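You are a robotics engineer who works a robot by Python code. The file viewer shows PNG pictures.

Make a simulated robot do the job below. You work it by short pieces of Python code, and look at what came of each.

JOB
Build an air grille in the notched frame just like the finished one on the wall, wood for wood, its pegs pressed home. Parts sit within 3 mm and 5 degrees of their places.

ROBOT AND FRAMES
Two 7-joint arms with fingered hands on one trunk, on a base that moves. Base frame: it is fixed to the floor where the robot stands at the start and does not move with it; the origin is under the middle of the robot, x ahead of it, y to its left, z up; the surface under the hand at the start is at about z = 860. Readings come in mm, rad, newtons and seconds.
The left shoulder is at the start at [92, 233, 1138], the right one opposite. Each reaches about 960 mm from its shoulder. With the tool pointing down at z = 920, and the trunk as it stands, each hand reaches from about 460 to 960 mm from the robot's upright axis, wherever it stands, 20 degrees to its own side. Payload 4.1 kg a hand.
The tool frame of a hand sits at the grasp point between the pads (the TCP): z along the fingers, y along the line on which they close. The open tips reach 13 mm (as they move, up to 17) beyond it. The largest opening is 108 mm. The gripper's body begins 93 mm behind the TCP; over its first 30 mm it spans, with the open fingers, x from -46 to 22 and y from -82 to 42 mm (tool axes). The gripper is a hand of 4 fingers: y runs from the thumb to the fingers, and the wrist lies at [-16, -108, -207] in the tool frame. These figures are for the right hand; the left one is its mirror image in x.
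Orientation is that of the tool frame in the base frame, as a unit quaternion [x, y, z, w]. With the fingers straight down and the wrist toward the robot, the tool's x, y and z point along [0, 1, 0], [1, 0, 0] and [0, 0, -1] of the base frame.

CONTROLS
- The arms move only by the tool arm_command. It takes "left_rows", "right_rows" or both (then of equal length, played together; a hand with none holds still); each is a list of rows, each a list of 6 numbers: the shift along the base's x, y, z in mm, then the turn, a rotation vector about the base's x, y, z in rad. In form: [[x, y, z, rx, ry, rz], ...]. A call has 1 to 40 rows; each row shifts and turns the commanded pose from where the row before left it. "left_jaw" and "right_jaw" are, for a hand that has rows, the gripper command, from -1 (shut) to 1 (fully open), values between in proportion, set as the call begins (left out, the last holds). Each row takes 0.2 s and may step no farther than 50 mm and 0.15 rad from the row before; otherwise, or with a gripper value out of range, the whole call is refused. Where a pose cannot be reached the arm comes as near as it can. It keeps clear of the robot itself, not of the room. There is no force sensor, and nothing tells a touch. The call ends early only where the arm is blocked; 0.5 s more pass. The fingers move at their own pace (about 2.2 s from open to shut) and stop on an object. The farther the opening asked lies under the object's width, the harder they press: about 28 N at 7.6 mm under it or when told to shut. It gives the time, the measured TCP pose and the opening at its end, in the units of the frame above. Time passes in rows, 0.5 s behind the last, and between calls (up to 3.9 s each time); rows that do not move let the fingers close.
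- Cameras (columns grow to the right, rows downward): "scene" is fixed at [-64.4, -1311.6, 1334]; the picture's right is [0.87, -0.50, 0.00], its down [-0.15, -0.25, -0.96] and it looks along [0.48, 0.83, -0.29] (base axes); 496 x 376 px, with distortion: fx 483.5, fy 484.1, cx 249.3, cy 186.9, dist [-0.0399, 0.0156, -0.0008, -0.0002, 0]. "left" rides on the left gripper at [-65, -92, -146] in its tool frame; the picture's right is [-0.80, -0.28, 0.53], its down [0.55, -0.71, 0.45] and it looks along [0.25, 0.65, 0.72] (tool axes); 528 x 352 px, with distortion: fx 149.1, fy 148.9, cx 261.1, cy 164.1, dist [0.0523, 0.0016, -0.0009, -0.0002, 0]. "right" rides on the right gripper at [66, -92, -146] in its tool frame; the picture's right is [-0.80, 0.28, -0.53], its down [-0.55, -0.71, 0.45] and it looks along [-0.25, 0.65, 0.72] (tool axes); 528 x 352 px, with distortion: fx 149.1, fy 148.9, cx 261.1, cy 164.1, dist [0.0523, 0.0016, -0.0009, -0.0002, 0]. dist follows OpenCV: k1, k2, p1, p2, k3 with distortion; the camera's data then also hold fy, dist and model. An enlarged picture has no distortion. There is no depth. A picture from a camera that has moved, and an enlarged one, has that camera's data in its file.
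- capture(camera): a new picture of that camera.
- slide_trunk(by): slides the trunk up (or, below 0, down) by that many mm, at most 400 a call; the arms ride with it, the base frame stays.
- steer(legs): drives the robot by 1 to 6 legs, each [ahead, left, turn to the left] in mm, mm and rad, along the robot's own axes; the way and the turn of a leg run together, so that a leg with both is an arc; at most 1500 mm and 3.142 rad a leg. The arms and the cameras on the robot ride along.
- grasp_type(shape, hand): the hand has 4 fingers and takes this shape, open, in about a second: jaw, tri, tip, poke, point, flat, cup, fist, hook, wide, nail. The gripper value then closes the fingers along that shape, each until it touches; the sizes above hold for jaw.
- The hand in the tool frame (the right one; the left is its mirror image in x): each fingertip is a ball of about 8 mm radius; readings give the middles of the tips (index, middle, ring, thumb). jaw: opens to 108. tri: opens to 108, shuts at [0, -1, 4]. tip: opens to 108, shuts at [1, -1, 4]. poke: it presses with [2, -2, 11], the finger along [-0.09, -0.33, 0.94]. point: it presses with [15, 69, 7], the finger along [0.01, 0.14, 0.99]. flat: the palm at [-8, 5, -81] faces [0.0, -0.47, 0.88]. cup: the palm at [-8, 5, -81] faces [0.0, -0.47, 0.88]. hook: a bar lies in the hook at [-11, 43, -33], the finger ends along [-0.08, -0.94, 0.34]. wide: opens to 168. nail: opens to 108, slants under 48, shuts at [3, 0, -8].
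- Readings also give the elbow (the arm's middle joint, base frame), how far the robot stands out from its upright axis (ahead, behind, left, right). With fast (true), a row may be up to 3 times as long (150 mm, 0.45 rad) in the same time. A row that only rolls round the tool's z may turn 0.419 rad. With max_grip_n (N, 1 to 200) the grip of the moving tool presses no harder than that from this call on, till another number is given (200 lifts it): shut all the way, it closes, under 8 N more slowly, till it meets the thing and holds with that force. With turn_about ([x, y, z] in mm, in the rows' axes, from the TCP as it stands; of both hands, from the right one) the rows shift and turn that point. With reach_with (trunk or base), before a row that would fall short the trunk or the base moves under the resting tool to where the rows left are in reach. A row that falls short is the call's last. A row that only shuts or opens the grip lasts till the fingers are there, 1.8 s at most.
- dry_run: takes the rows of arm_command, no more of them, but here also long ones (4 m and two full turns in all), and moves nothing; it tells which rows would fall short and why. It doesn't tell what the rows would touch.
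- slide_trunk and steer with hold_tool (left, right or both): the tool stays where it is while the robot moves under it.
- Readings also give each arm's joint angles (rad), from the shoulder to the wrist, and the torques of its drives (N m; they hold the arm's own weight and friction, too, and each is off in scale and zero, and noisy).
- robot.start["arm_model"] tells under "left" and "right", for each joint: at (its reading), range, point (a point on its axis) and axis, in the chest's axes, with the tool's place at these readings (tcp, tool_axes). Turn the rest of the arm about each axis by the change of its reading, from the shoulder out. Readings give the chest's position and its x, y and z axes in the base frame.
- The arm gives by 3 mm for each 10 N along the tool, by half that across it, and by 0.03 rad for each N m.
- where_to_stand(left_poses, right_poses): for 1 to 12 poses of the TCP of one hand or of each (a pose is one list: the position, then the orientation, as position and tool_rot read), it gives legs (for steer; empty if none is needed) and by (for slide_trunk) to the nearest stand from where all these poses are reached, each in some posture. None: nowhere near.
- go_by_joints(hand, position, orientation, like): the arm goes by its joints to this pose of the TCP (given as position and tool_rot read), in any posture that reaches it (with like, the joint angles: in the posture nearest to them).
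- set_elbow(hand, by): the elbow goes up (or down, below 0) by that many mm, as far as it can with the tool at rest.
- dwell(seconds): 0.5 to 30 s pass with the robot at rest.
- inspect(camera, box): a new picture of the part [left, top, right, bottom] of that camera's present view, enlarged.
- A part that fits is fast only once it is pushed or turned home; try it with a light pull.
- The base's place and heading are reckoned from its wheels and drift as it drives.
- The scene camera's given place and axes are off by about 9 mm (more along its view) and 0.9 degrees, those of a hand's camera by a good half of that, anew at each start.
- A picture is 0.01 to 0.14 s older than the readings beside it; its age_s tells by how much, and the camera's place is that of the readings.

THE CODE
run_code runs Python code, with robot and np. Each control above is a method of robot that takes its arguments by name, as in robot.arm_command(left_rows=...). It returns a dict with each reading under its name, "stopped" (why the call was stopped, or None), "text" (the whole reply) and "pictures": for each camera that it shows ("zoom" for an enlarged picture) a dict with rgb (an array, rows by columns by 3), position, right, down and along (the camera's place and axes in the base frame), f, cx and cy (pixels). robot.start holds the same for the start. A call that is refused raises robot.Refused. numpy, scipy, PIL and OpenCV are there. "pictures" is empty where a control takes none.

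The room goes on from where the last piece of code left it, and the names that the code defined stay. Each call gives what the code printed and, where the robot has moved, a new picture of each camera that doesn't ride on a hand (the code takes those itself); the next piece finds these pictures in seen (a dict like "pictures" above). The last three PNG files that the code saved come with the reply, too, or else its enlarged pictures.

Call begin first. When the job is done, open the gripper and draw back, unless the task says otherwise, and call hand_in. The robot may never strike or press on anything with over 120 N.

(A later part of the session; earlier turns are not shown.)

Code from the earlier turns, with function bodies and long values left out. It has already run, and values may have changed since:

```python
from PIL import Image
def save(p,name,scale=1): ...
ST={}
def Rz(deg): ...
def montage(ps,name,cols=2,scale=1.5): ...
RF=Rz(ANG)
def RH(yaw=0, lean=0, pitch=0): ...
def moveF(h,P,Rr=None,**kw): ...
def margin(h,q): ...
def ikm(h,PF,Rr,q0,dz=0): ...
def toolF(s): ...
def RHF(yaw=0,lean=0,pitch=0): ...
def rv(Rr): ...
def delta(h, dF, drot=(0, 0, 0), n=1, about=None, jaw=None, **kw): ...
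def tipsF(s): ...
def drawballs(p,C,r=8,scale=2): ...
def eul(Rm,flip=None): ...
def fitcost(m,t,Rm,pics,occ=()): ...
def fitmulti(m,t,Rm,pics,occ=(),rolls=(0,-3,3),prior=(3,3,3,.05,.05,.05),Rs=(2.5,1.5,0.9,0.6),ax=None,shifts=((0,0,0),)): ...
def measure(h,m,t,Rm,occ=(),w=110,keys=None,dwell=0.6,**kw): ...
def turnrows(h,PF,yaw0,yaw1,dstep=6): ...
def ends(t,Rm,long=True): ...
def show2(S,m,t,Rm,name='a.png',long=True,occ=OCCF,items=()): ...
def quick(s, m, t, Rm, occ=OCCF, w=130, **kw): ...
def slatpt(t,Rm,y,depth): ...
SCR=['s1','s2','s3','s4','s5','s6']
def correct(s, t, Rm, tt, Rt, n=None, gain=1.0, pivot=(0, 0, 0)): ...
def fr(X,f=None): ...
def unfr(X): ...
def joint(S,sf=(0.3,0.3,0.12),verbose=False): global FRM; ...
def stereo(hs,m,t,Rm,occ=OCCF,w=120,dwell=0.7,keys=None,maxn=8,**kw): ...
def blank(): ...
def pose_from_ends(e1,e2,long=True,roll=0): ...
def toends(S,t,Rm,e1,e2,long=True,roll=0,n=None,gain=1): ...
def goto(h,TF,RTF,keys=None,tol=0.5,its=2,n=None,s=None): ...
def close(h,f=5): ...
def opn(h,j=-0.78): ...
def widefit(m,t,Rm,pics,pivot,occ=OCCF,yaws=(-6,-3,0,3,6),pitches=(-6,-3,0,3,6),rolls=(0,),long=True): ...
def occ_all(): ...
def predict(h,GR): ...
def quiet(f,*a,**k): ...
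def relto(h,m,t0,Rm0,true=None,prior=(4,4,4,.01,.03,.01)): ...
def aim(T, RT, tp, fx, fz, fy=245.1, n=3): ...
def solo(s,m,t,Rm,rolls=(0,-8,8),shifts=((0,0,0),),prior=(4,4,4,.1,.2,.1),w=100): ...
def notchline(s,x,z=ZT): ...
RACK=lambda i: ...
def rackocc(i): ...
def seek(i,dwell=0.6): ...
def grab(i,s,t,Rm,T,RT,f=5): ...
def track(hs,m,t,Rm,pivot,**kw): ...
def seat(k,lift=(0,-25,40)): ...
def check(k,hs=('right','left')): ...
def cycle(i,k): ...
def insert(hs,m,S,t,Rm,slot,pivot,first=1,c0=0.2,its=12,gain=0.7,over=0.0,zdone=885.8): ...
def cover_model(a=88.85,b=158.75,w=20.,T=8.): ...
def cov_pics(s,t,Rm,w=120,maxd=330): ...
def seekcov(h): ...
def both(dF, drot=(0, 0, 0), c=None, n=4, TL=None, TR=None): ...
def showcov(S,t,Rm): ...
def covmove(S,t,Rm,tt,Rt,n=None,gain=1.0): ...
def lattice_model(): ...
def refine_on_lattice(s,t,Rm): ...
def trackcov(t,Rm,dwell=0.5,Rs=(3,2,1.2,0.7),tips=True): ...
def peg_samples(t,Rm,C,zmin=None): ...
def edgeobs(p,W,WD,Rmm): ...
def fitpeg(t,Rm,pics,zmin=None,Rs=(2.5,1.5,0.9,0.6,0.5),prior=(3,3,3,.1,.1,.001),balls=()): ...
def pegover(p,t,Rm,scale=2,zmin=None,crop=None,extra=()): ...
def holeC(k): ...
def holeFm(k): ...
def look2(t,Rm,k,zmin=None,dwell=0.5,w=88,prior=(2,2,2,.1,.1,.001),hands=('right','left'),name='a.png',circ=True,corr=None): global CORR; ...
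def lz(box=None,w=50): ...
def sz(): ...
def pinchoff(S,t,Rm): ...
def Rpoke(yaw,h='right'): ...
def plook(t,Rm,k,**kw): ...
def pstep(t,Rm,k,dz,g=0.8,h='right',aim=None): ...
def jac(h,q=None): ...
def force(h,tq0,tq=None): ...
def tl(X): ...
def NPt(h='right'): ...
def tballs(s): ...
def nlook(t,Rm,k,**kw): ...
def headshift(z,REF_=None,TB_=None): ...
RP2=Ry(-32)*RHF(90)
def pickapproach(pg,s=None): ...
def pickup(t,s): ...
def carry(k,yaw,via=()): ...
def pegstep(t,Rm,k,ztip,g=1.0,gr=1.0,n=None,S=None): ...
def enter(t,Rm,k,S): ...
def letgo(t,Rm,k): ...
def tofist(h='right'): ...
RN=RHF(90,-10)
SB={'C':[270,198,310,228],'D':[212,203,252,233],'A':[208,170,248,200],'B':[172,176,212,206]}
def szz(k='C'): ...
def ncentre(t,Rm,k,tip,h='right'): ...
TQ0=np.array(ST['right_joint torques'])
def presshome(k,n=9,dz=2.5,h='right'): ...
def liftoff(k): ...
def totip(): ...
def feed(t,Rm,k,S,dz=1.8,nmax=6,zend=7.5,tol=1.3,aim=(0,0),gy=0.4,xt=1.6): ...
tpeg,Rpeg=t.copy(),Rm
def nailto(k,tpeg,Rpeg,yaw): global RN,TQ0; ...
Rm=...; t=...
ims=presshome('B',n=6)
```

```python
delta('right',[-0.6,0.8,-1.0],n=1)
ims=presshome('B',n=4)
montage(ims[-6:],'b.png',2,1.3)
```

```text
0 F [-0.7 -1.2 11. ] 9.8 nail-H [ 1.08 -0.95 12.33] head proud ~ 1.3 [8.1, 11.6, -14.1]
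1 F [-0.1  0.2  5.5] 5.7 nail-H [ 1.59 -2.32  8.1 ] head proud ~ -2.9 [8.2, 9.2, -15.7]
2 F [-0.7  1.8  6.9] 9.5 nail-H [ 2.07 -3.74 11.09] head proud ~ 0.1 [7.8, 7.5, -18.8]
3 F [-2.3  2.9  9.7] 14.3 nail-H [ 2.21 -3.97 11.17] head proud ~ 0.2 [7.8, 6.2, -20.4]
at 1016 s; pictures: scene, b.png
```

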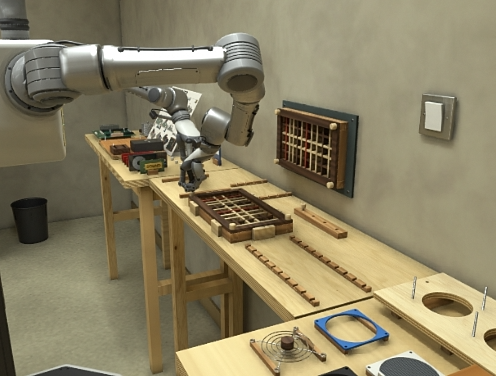

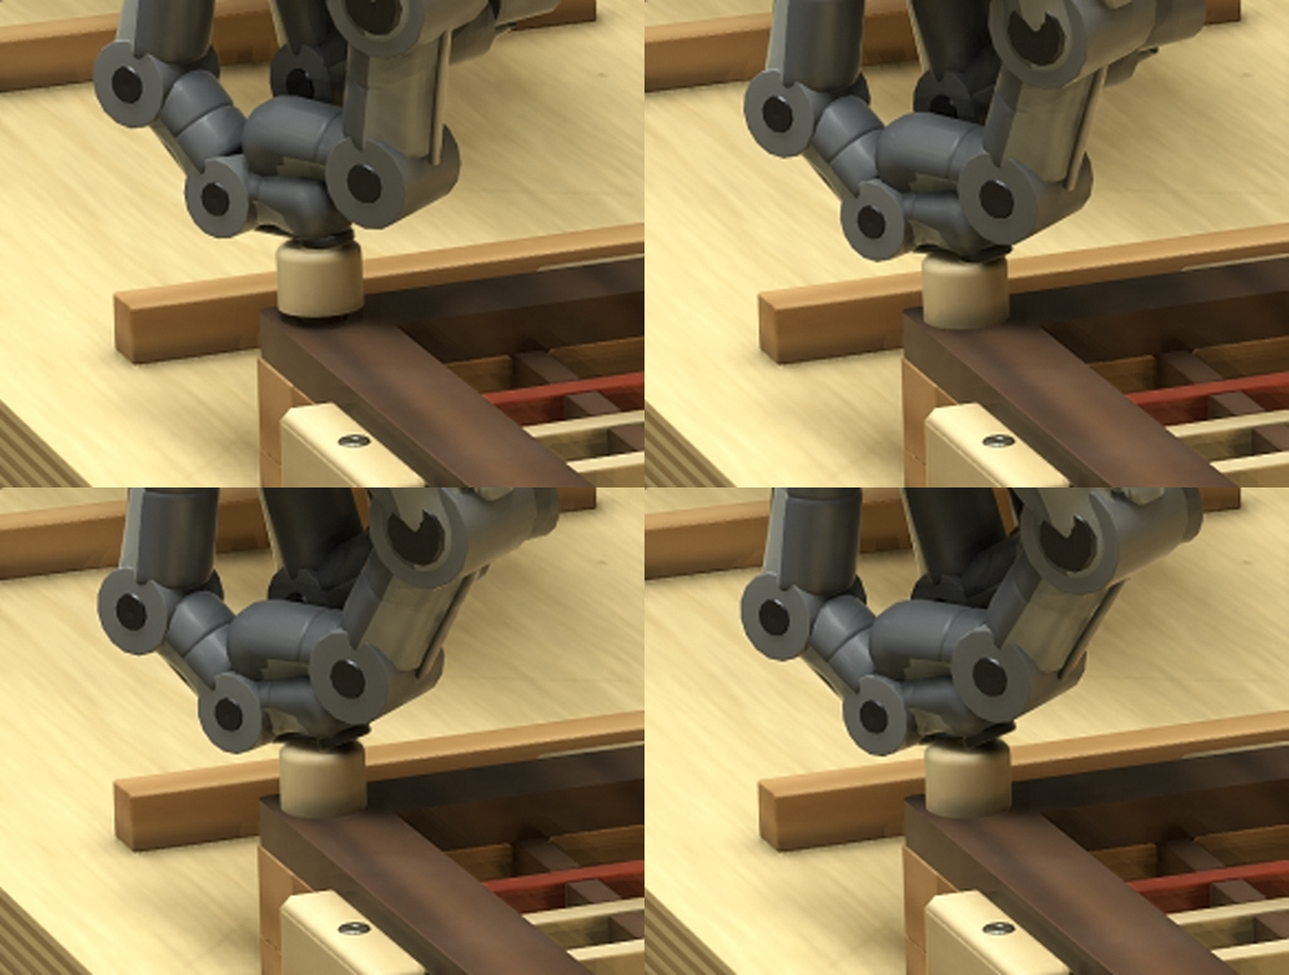

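```python
liftoff('B');totip()
moveF('right',[20,20,990],RF*Rz(30)*RP2,step=25,rstep=0.1)
moveF('right',[100,-55,960],RF*RP2,step=25,rstep=0.1)
print(ST['right_elbow'],ST['right_joint angles'])
moveF('left',[-85,292,950],RH(-27),step=20);print(ST['left_elbow'],ST['left_joint angles'])
moveF('right',[155,-60,928],RF*RP2,step=15)
print(ST['right_elbow'],ST['right_joint angles'])
pg=np.array([181.55,-59.85,886.42]);s,t=pickapproach(pg)
```

```text
t=1018.7 head-H [-0.69 -1.05 -0.46] tilt [-5.97  1.3 ] tip-H [ -1.24  -3.54 -24.33] [0.53, 0.63] [74, 73] gap 0.0 rel [ 9.82 19.38 37.89] TCP [-65.87 139.77 937.21]
[[0.5, 18.3, 3.7], [-10.2, -3.2, -50.9], [-27.0, -8.1, -58.9], [-1.7, -19.8, 3.0]]
right at [ 573.4 -165.2  988.8] err [ 0.81  0.15 -1.2 ] rot err deg [-0.11  0.08  0.07] gap 23.1
right at [ 646.6 -245.6  960.4] err [0.31 0.94 0.4 ] rot err deg [ 0.27 -0.09 -0.08] gap 23.1
[312.8, -549.2, 1282.1] [1.251, 1.3, -1.688, 1.721, -0.894, 0.25, 1.539]
left at [491.3 112.6 952.2] err [ 1.49 -1.61  2.2 ] rot err deg [-0.21  0.14  0.34] gap 22.1
[327.4, 516.0, 1139.6] [0.866, 1.031, -1.225, 2.478, 0.538, -1.251, 1.141]
right at [ 700.  -257.9  926.3] err [-0.71 -1.95 -1.7 ] rot err deg [-0.22  0.4   0.01] gap 23.1
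[334.8, -528.0, 1238.4] [1.157, 1.182, -1.576, 1.497, -0.794, 0.358, 1.382]
  goto right [176.75 -60.29 912.76] err [ 0.04 -0.44 -0.26] [0.12 0.12 0.04] s2s1 elbow z 1214.9
  goto right [180.72 -60.45 897.24] err [ 1.02 -0.6   0.22] [ 0.07 -0.31  0.09] s2s1 elbow z 1202.0
peg seen [181.79 -59.62 886.43] [0.64] [61] pinch err [-0.88  0.75 -0.22] s2s1
peg seen [181.94 -59.77 886.43] [0.65] [60] pinch err [ 0.05  0.6  -0.32] s2s1
at 1037 s; pictures: scene, c.png, a.png
```

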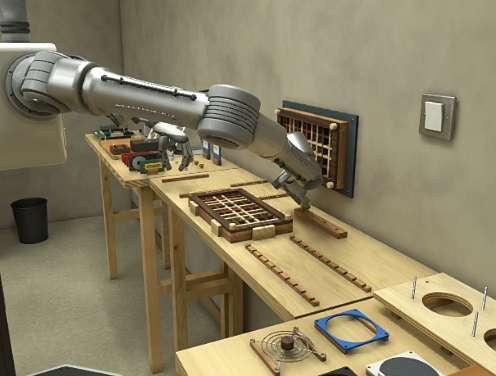

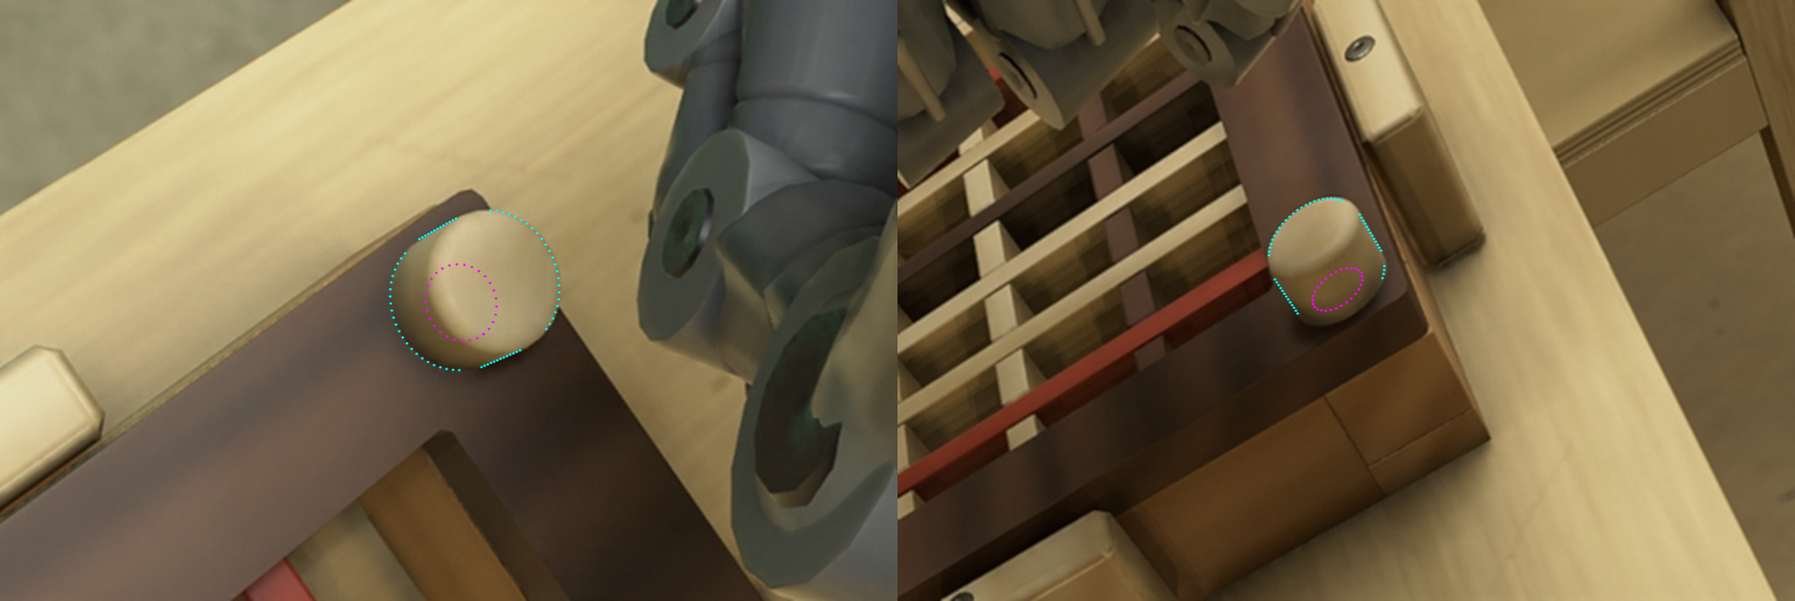

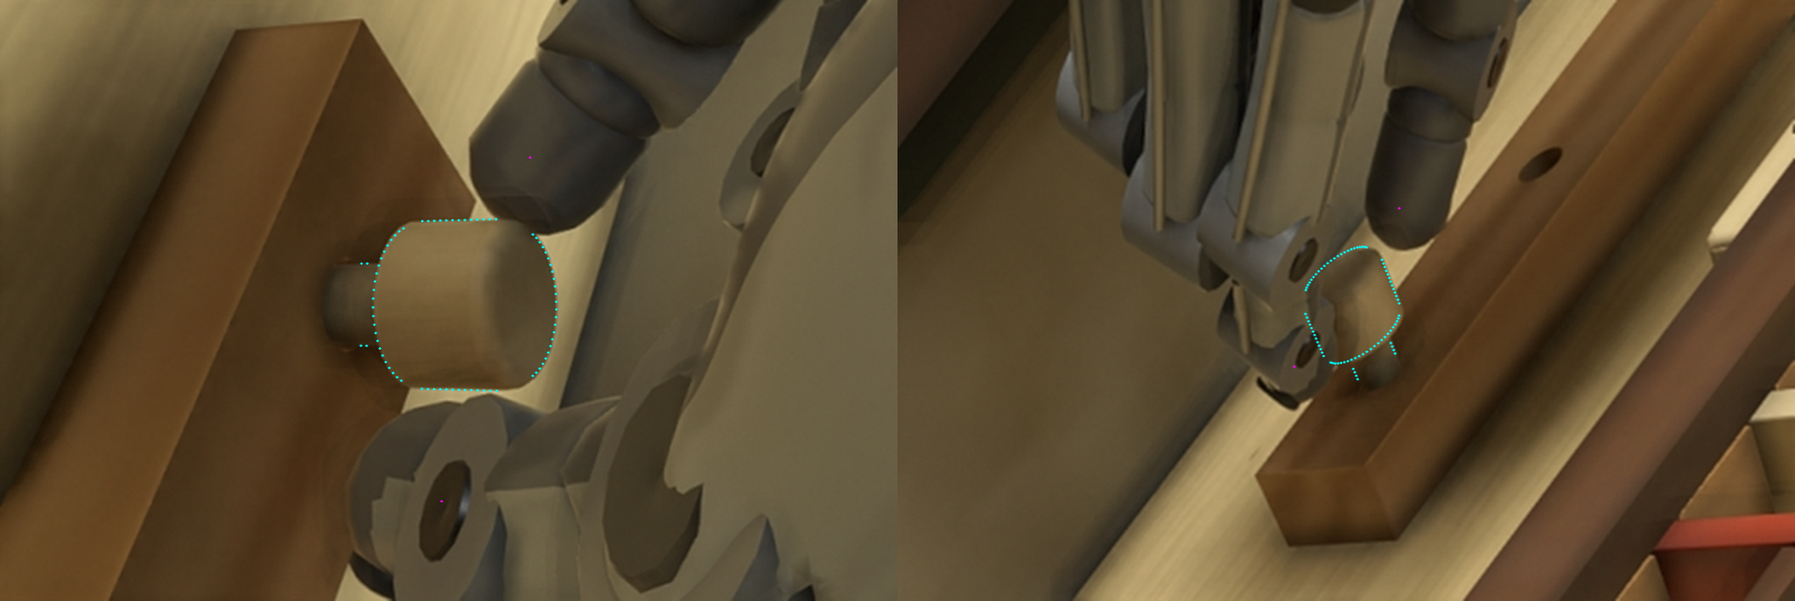

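```python
t,Rm,rel,Rrel=pickup(t,s);im0=np.array(Image.open('a.png'));Image.fromarray(im0).save('b.png')
if t[2]>904.5 and ST['right_finger_gap']>6:
    delta('right',[-6,0,5],n=2);delta('right',[-25,0,22],n=3)
    t,Rm=carry('A',30,via=[([110,-20,965],14)])
    print(ST['right_joint angles'],ST['right_elbow'])
    S,P,t,Rm=look2(t,Rm,'A');print(pinchoff(S,t,Rm).ravel(),[list(s_['obs']) for s_ in S])
```

```text
closed 12.0 [[1.0, 13.3, 3.9], [-8.6, -3.5, -57.8], [-26.7, -5.9, -66.6], [0.0, -14.9, 3.2]]
gripped [181.77 -61.21 886.43] tips-peg [ -0.72  14.24   7.15  -0.22 -13.96   8.29]
lifted [181.87 -59.82 906.05] [ 4.2  -0.53 -0.  ] [0.55] [101] 11.7
right at [ 658.1 -214.1  965.4] err [-0.98 -1.64  0.4 ] rot err deg [ 0.08 -0.14 -0.06] gap 12.2
right at [638.8 -38.5 952.7] err [-0.14  3.25  0.71] rot err deg [-0.2   0.58 -0.41] gap 11.9
[1.304, 0.899, -1.583, 1.55, -0.859, 0.52, 1.325] [411.9, -442.9, 1232.8]
   hole off [0.58 0.21] 4.35 0.99
   hole off [ 1.19 -0.91] 4.26 0.99
t=1047.8 head-H [-1.52  3.65 44.26] tilt [1.95 1.44] tip-H [-2.31  4.28 20.28] [0.65, 0.54] [101, 93] gap 12.7 rel [ 4.63 -0.9  10.15] TCP [ 75.19 152.43 952.33]
[ -0.88  14.56   6.67  -0.13 -12.95   9.35] [['s1', 's5', 's6'], ['s5', 's6', 's1', 's4', 's2']]
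at 1048 s; pictures: scene, b.png, a.png
```

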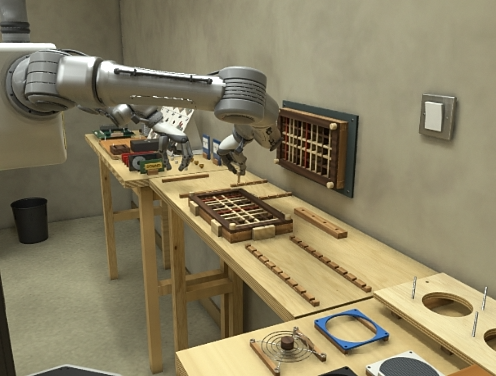

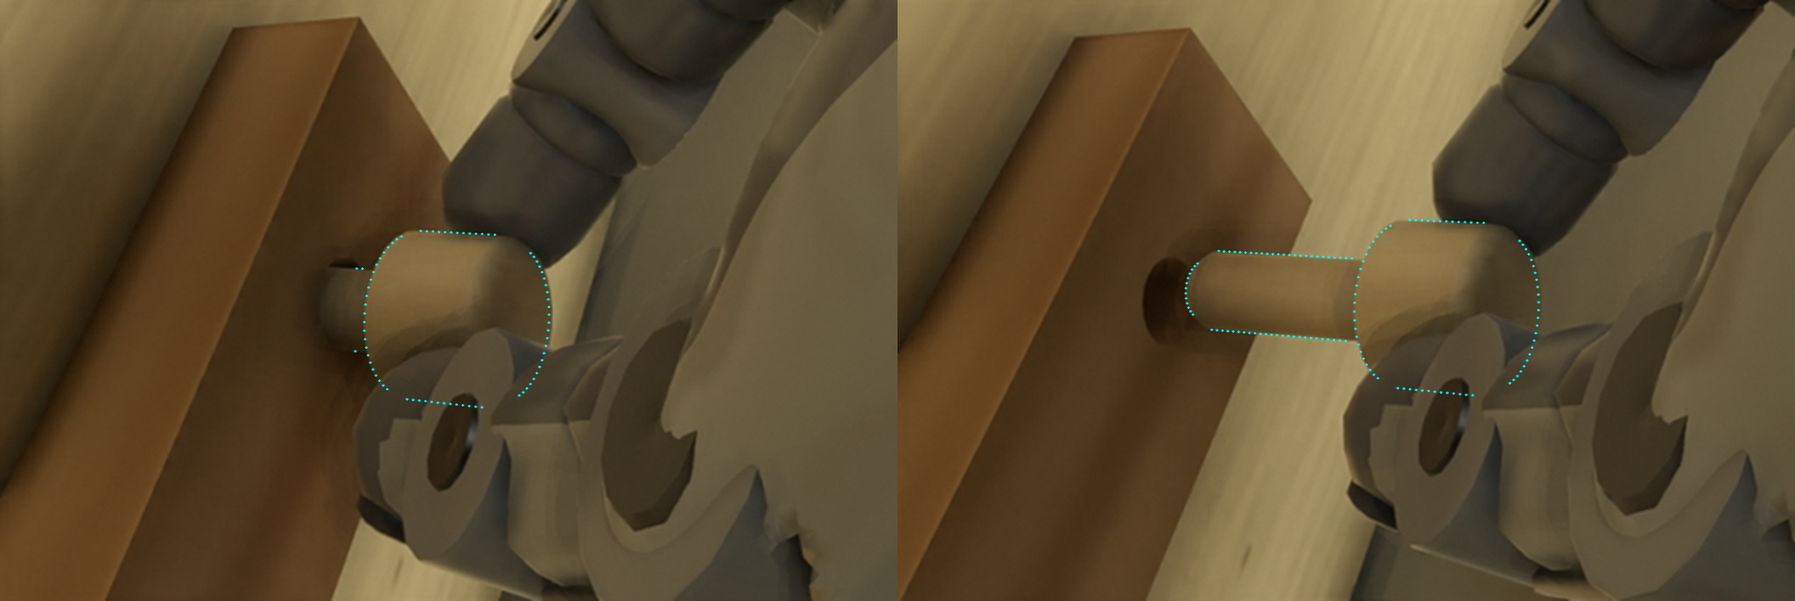

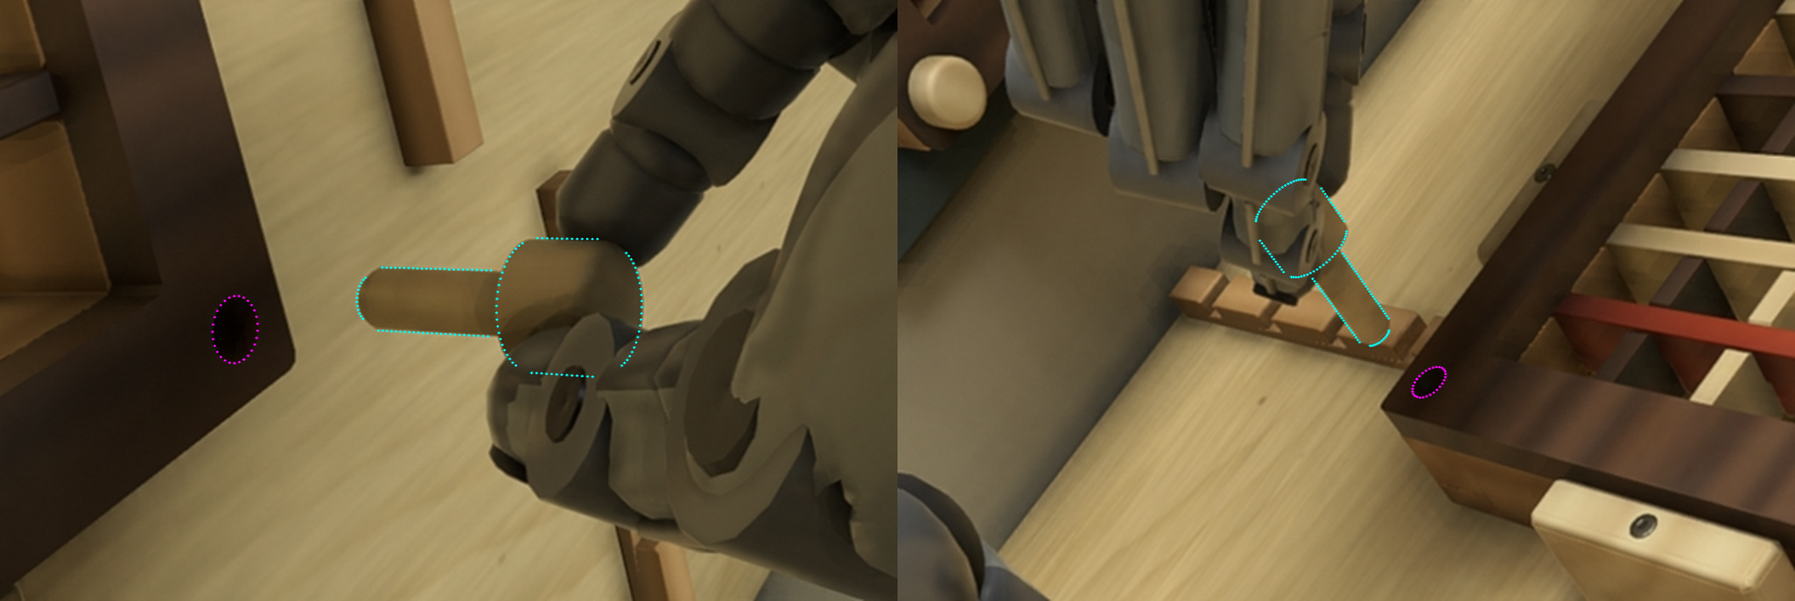

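```python
t,Rm=pegstep(t,Rm,'A',15,S=S,gr=0.9,g=0.8);S,P,t,Rm=look2(t,Rm,'A')
S,t,Rm=enter(t,Rm,'A',S)
```

```text
hole off [0.66 0.19] 4.33 0.99
   hole off [ 0.97 -0.52] 4.22 0.99
t=1049.2 head-H [-0.38  0.33 38.93] tilt [0.85 0.12] tip-H [-0.52  0.65 14.93] [0.67, 0.54] [102, 89] gap 11.6 rel [ 4.68 -0.95 10.17] TCP [ 75.99 149.44 946.99]
   hole off [0.66 0.21] 4.32 0.99
   hole off [ 1.   -0.55] 4.26 0.97
t=1050.6 head-H [ 0.69 -0.07 33.64] tilt [-1.05 -0.41] tip-H [ 0.96 -0.45  9.64] [0.66, 0.49] [101, 86] gap 13.1 rel [ 4.68 -1.02 10.05] TCP [ 77.01 149.2  941.57]
t=1052.0 head-H [ 0.43 -0.46 27.49] tilt [-0.7   0.07] tip-H [ 0.48 -0.75  3.5 ] [0.71, 0.54] [101, 87] gap 13.3 rel [ 4.71 -1.23  9.84] TCP [ 76.84 149.01 935.28]
t=1053.2 head-H [-0.35  0.67 26.03] tilt [-0.99  0.44] tip-H [-0.42  0.23  2.04] [0.69, 0.57] [103, 89] gap 13.2 rel [ 4.57 -1.25  9.76] TCP [ 76.01 150.11 933.67]
t=1054.6 head-H [ 0.42  0.5  21.74] tilt [-1.03  0.73] tip-H [ 0.24  0.01 -2.26] [0.68, 0.54] [84, 65] gap 12.9 rel [ 4.71 -1.15 10.25] TCP [ 76.7  149.79 929.87]
[ -1.04  14.75   7.02  -0.31 -12.81   9.27]
at 1055 s; pictures: scene, a.png
```

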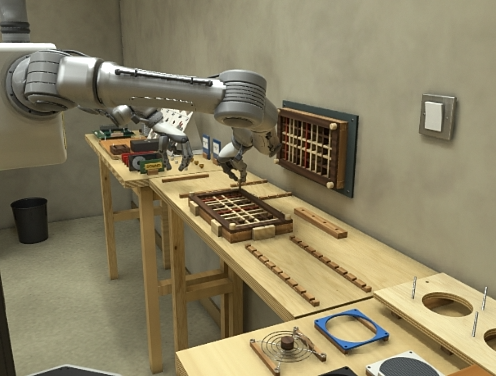

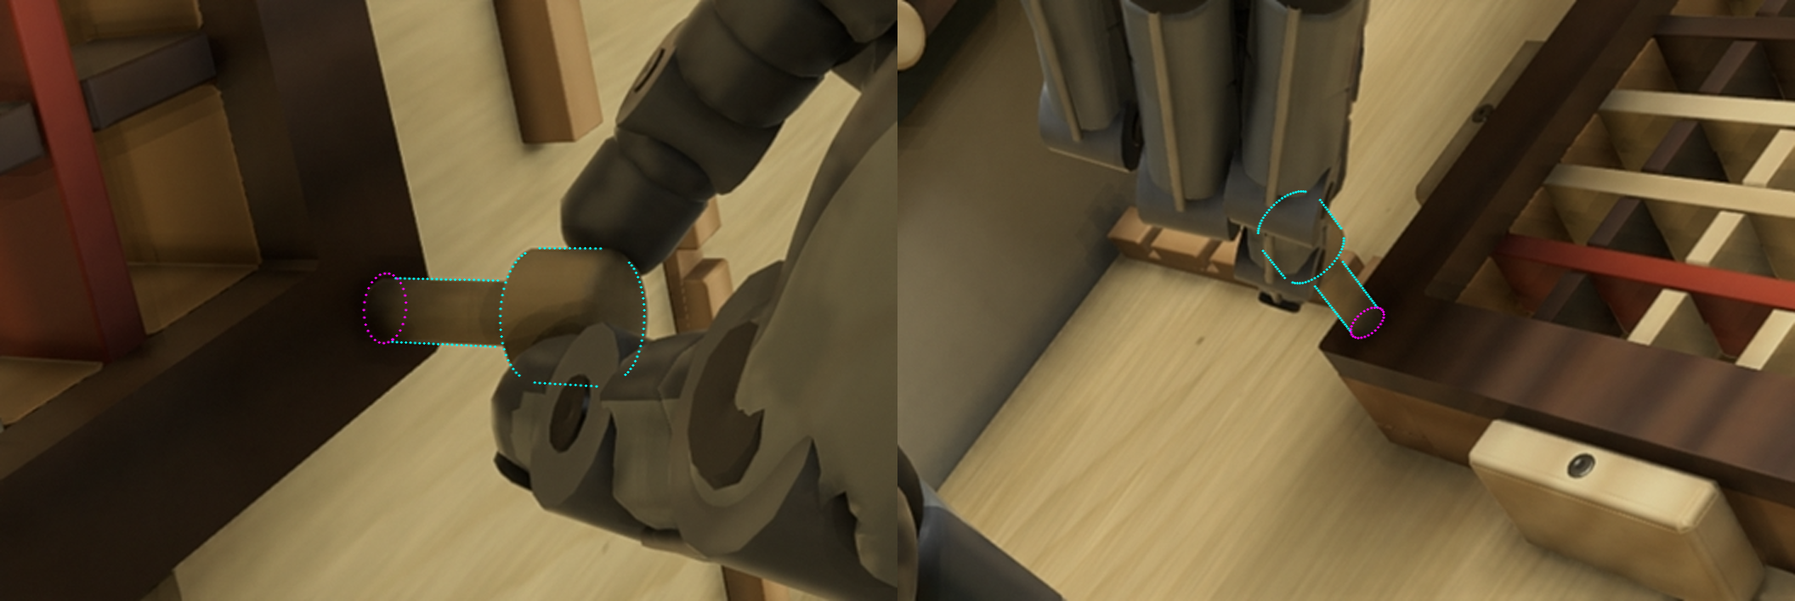

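```python
S,t,Rm=feed(t,Rm,'A',S,dz=1.8,nmax=4,zend=15.8,aim=(-0.5,0),gy=0.4,xt=1.8,tol=1.2)
```

```text
t=1056.0 head-H [ 0.28  0.31 19.61] tilt [-0.62  1.06] tip-H [-0.08 -0.05 -4.38] [0.67, 0.53] [79, 56] gap 12.3 rel [ 4.75 -1.07 10.36] TCP [ 76.58 149.53 927.87]
     pinch [ -1.09  14.73   7.01  -0.36 -12.81   9.49] slip -0.12 tilt 1.2
t=1057.5 head-H [ 0.23  0.67 17.71] tilt [-1.16  1.01] tip-H [-0.05  0.1  -6.28] [0.63, 0.51] [75, 57] gap 12.3 rel [ 4.77 -1.21 10.28] TCP [ 76.5  150.03 925.9 ]
     pinch [ -1.05  14.8    7.1   -0.32 -12.76   9.31] slip -0.06 tilt 1.5
t=1058.9 head-H [-0.76  0.55 16.42] tilt [-2.48 -0.16] tip-H [-0.44 -0.42 -7.56] [0.67, 0.52] [67, 48] gap 13.2 rel [ 4.38 -1.42  9.98] TCP [ 75.27 149.99 924.14]
     pinch [ -1.15  14.81   7.05  -0.41 -12.39   7.5 ] slip 0.41 tilt 2.5
at 1059 s; pictures: scene, a.png
```

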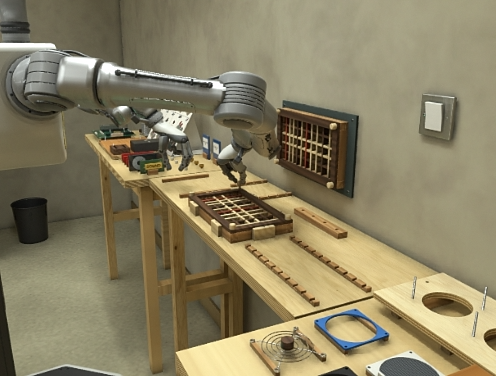

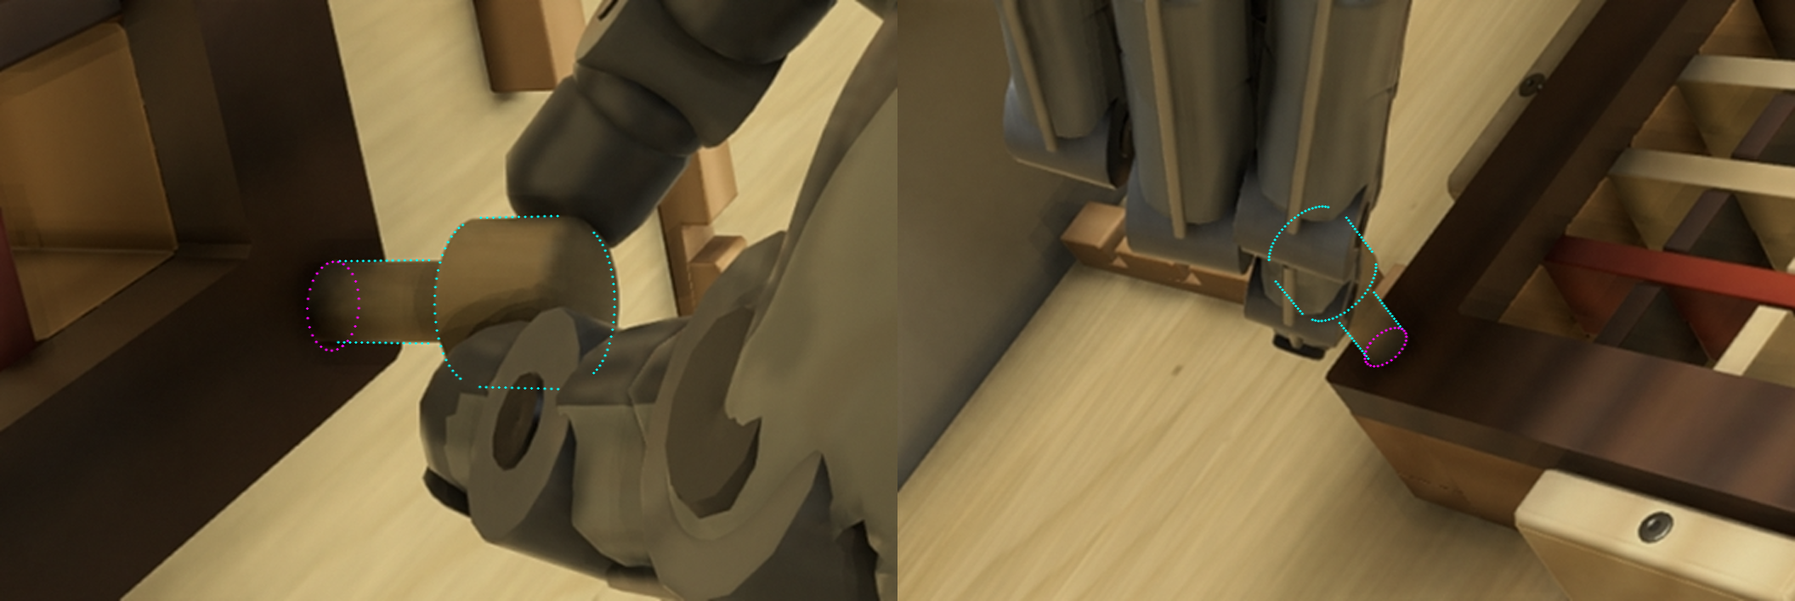

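```python
S,t,Rm=letgo(t,Rm,'A');tpeg,Rpeg=t.copy(),Rm;Image.open('a.png').save('c.png')
if np.degrees(np.arccos(Rm.apply([0,0,1])[2]))<7:
    t,Rm,tip=nailto('A',tpeg,Rpeg,85)
    SB['A']=[220,171,260,201]
    ims=[]
    H=holeC('A');top=t+Rm.apply([0,0,12]);up=np.clip((H+[-0.4,0,0]-top)[:2],-1.5,1.5)
    for d in ([0,0,-3],[up[0]*.7,up[1]*.7,-1.5],[0,0,-1.8],[0,0,-1.8]):
        delta('right',d,n=2);S,P,t,Rm,tip=nlook(t,Rm,'A');ims.append(szz('A'))
        if force('right',TQ0)[1]>7: break
    montage(ims,'b.png',2,1.3)
```

```text
opened 23.3 [[-0.1, 19.1, 3.3], [-8.6, -4.1, -50.6], [-27.5, -8.6, -59.6], [-0.6, -19.3, 2.2]]
t=1063.1 head-H [-0.44  0.74 16.41] tilt [-2.9 -0.1] tip-H [-0.4  -0.48 -7.56] [0.59, 0.62] [101, 103] gap 23.3 rel [26.72 -0.07 45.33] TCP [ 75.66 150.37 965.97]
[[7.6, 14.3, -16.9], [-11.4, -6.5, -61.8], [-27.1, -10.6, -67.4], [8.1, 21.2, -30.0]]
right at [645.  -55.7 954.6] err [-0.52  0.    1.44] rot err deg [-0.02 -0.12  0.3 ] gap 0.0
[1.648, 0.744, -1.97, 1.36, -0.747, 0.663, 2.203] [451.0, -358.2, 1324.6]
  goto right [ 84.26 135.   930.22] err [-0.27 -0.37  0.05] [-0.14 -0.06  0.3 ] s1s6s5 elbow z 1307.0
  goto right [ 85.36 136.32 920.75] err [ 0.36  0.17 -0.86] [ 0.29 -0.12 -0.22] s1s6s5 elbow z 1298.0
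t=1074.7 head-H [-0.31  0.54 16.1 ] tilt [-2.49  0.1 ] tip-H [-0.35 -0.5  -7.87] [0.59, 0.64] [47, 88] gap 0.0 rel [ 8.57 13.3   5.48] TCP [ 85.41 136.3  920.77]
     nail-H [-0.01  1.49 31.6 ] nail-top [0.28 0.43 3.51] tool [8.0, 13.4, -17.3] F (array([ 0.02, -0.14,  0.42]), np.float64(0.25305023366967266))
t=1076.0 head-H [-0.27  0.6  16.05] tilt [-2.4   0.15] tip-H [-0.33 -0.4  -7.93] [0.59, 0.64] [45, 88] gap 0.0 rel [ 8.98 14.46  4.37] TCP [ 85.74 135.   919.82]
     nail-H [ 0.32  0.18 30.65] nail-top [ 0.55 -0.92  2.61] tool [8.0, 13.4, -17.3] F (array([ 0.25, -0.6 ,  0.91]), np.float64(0.2423961844996771))
t=1077.3 head-H [-0.39  0.59 16.11] tilt [-2.47  0.04] tip-H [-0.41 -0.45 -7.87] [0.62, 0.64] [45, 86] gap 0.0 rel [ 8.03 12.87  4.56] TCP [ 84.82 136.68 919.81]
     nail-H [-0.61  1.87 30.63] nail-top [-0.24  0.77  2.53] tool [8.0, 13.4, -17.3] F (array([-0.1 ,  0.26, -0.01]), np.float64(0.2852943300033472))
t=1079.2 head-H [-0.45  0.26 15.72] tilt [-1.53 -0.3 ] tip-H [-0.32 -0.38 -8.27] [0.61, 0.65] [42, 76] gap 0.0 rel [ 7.96 12.91  1.05] TCP [ 84.65 135.71 915.93]
     nail-H [-1.66 -1.06 26.21] nail-top [-1.15 -1.64 -1.5 ] tool [8.7, 11.5, -16.4] F (array([ 0.17, -0.54,  2.84]), np.float64(2.2177508890378257))
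t=1080.5 head-H [-0.14 -0.28 14.9 ] tilt [-0.55  0.52] tip-H [-0.35 -0.51 -9.1 ] [0.64, 0.64] [42, 76] gap 0.0 rel [ 8.26 13.31  1.17] TCP [ 85.22 134.77 915.28]
     nail-H [-0.66 -0.6  25.74] nail-top [-0.63 -0.44 -1.16] tool [8.4, 12.9, -16.8] F (array([-0.03,  0.07,  3.82]), np.float64(3.8984300715457656))
t=1081.6 head-H [ 0.01  0.16 14.12] tilt [-1.36  1.05] tip-H [-0.43 -0.41 -9.86] [0.63, 0.62] [42, 73] gap 0.0 rel [ 8.39 12.78  0.82] TCP [ 85.55 135.66 914.06]
     nail-H [-0.25 -1.   24.85] nail-top [-0.48 -1.45 -1.27] tool [8.2, 11.6, -16.9] F (array([-0.06,  0.82,  4.84]), np.float64(5.82925922808055))
t=1083.0 head-H [-0.59 -0.17 12.18] tilt [0.36 1.55] tip-H [ -1.23  -0.02 -11.81] [0.7, 0.61] [34, 67] gap 0.0 rel [ 8.3  13.01  0.83] TCP [ 84.84 135.12 912.18]
     nail-H [-1.11 -1.04 22.77] nail-top [-0.85 -0.8  -1.41] tool [8.4, 12.1, -16.8] F (array([ 0.16, -0.09,  3.53]), np.float64(3.460506787925282))
at 1083 s; pictures: scene, c.png, a.png, b.png
```

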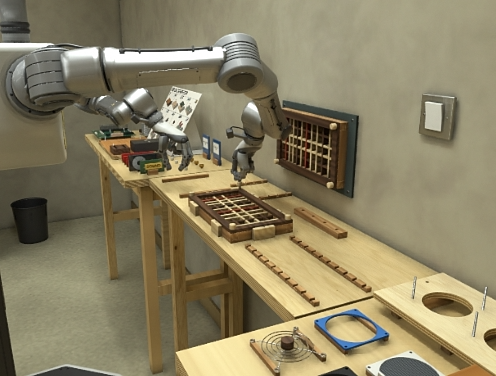

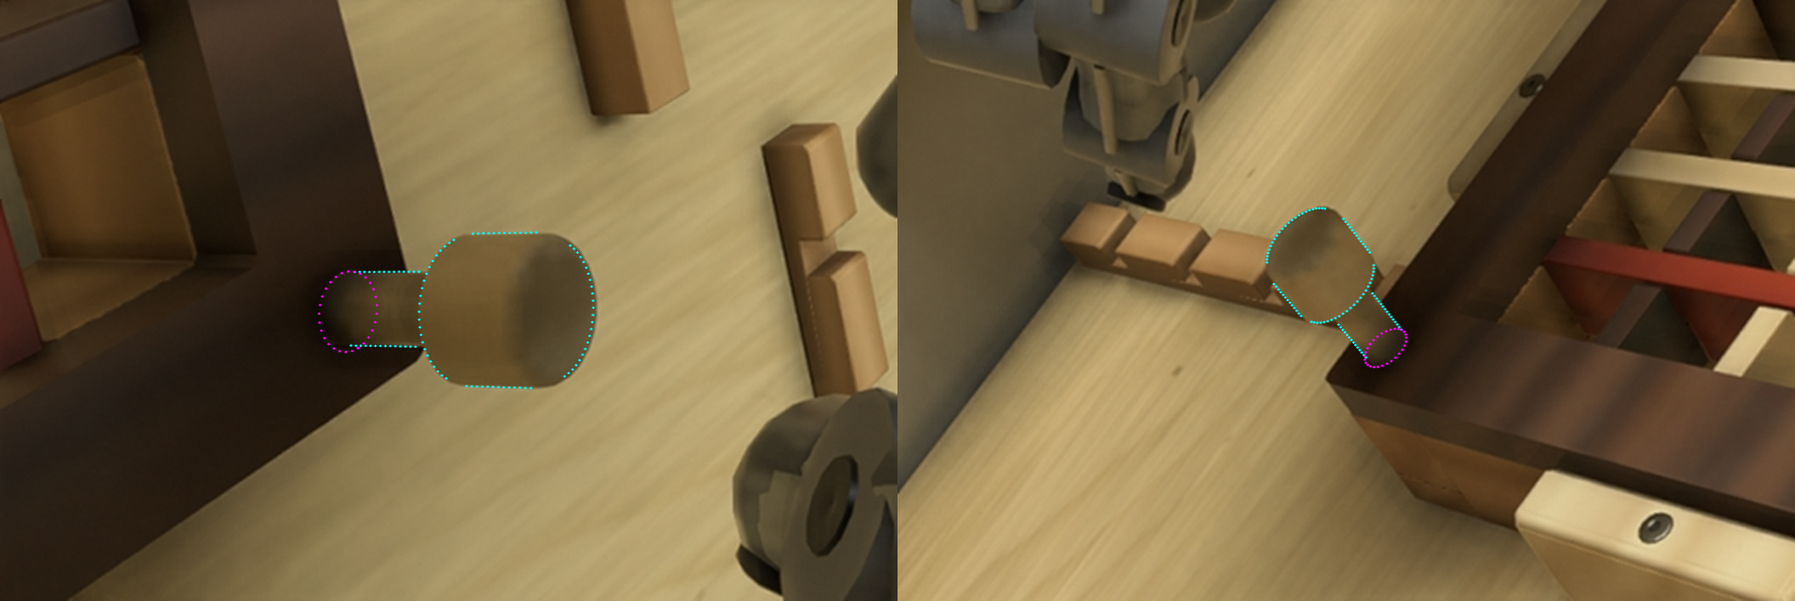

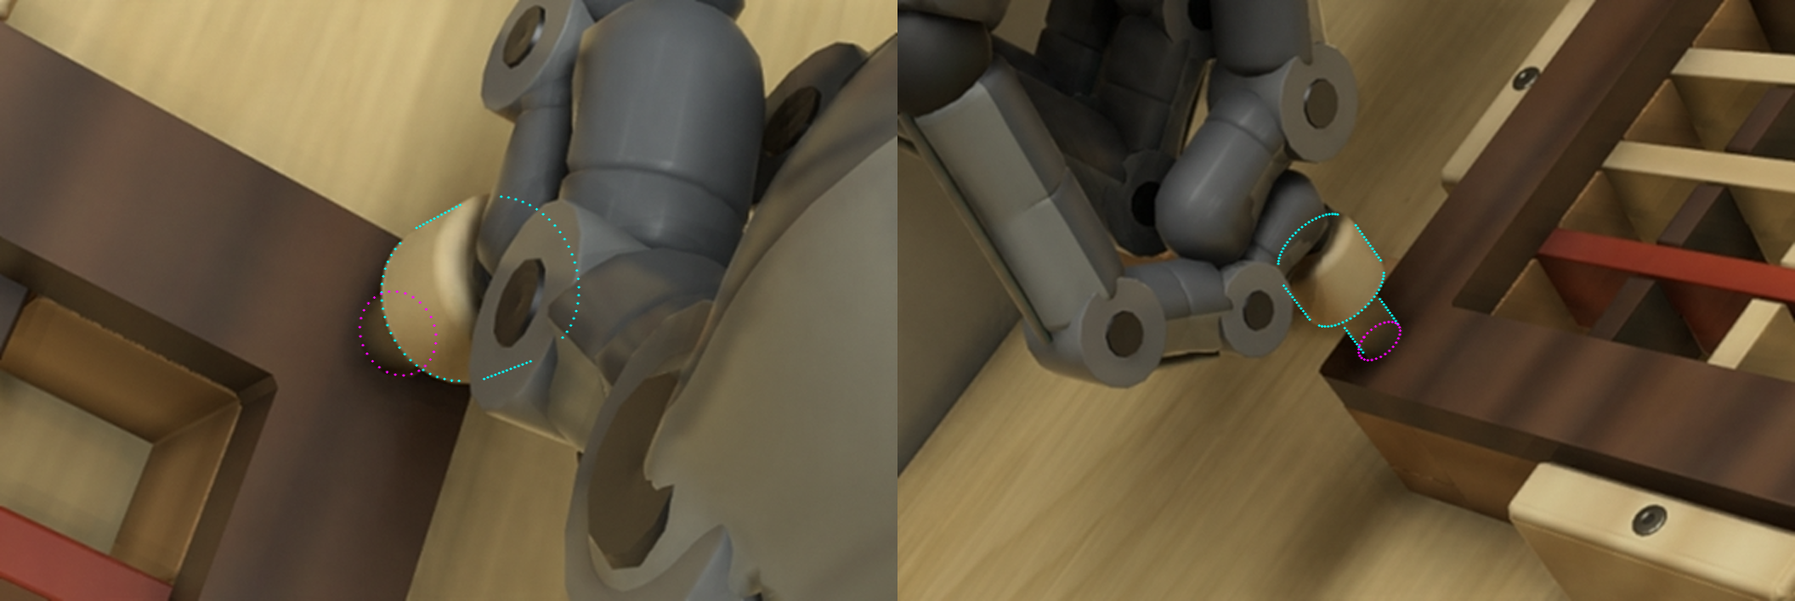

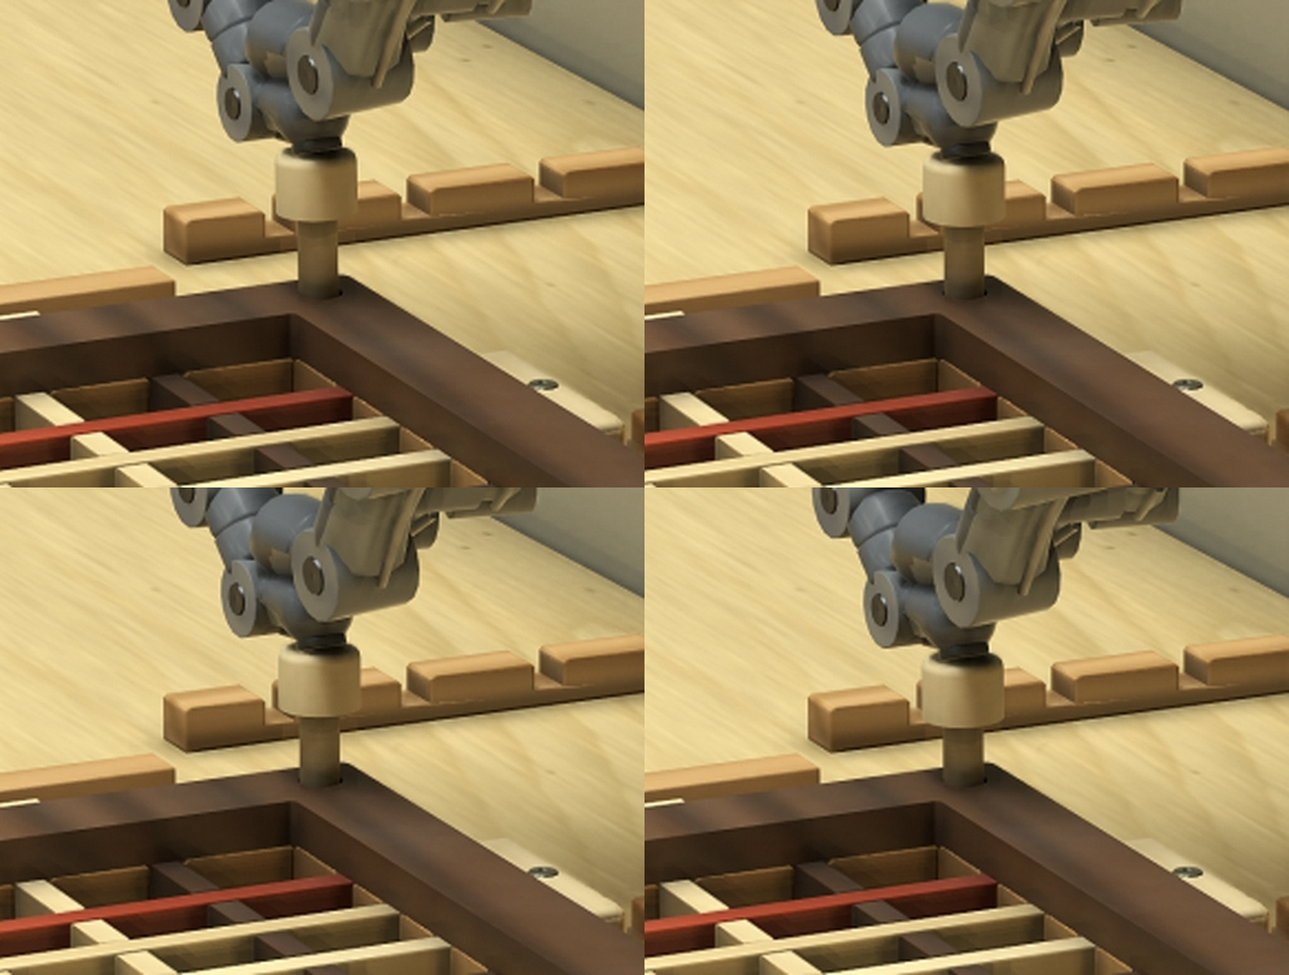

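```python
delta('right',[0.3,0.3,-1.0],n=1)
ims=presshome('A',n=4)
delta('right',[0,0.8,-0.5],n=1)
ims+=presshome('A',n=5)
montage(ims[-6:],'b.png',3,1.1)
```

```text
0 F [ 0.4 -0.   4.5] 4.7 nail-H [-0.15  0.01 20.3 ] head proud ~ 9.3 [7.8, 13.0, -17.9]
1 F [0.3 0.2 7.1] 7.4 nail-H [-0.53 -0.13 19.54] head proud ~ 8.5 [7.8, 12.5, -18.1]
2 F [0.4 0.3 9.9] 10.3 nail-H [-1.14 -0.35 18.43] head proud ~ 7.4 [8.4, 12.1, -17.9]
3 F [ 0.5  0.3 12. ] 12.4 nail-H [-0.96  0.09 17.27] head proud ~ 6.3 [8.4, 12.1, -17.9]
0 F [ 0.4 -0.3 11.2] 11.0 nail-H [-1.18  0.39 12.87] head proud ~ 1.9 [8.4, 12.1, -17.9]
1 F [ 0.2 -1.1 10.6] 9.3 nail-H [-1.13  0.67 10.99] head proud ~ -0.0 [8.4, 12.1, -17.9]
2 F [-0.1 -0.5 10.6] 10.0 nail-H [-1.14 -1.85 10.73] head proud ~ -0.3 [7.7, 9.6, -19.7]
3 F [-0.7 -2.8 16. ] 12.5 nail-H [-0.84 -1.48 10.53] head proud ~ -0.5 [7.7, 9.6, -19.7]
4 F [-1.5 -1.2 18.4] 16.5 nail-H [-0.63 -1.16  9.82] head proud ~ -1.2 [7.7, 9.6, -19.7]
at 1096 s; pictures: scene, b.png
```

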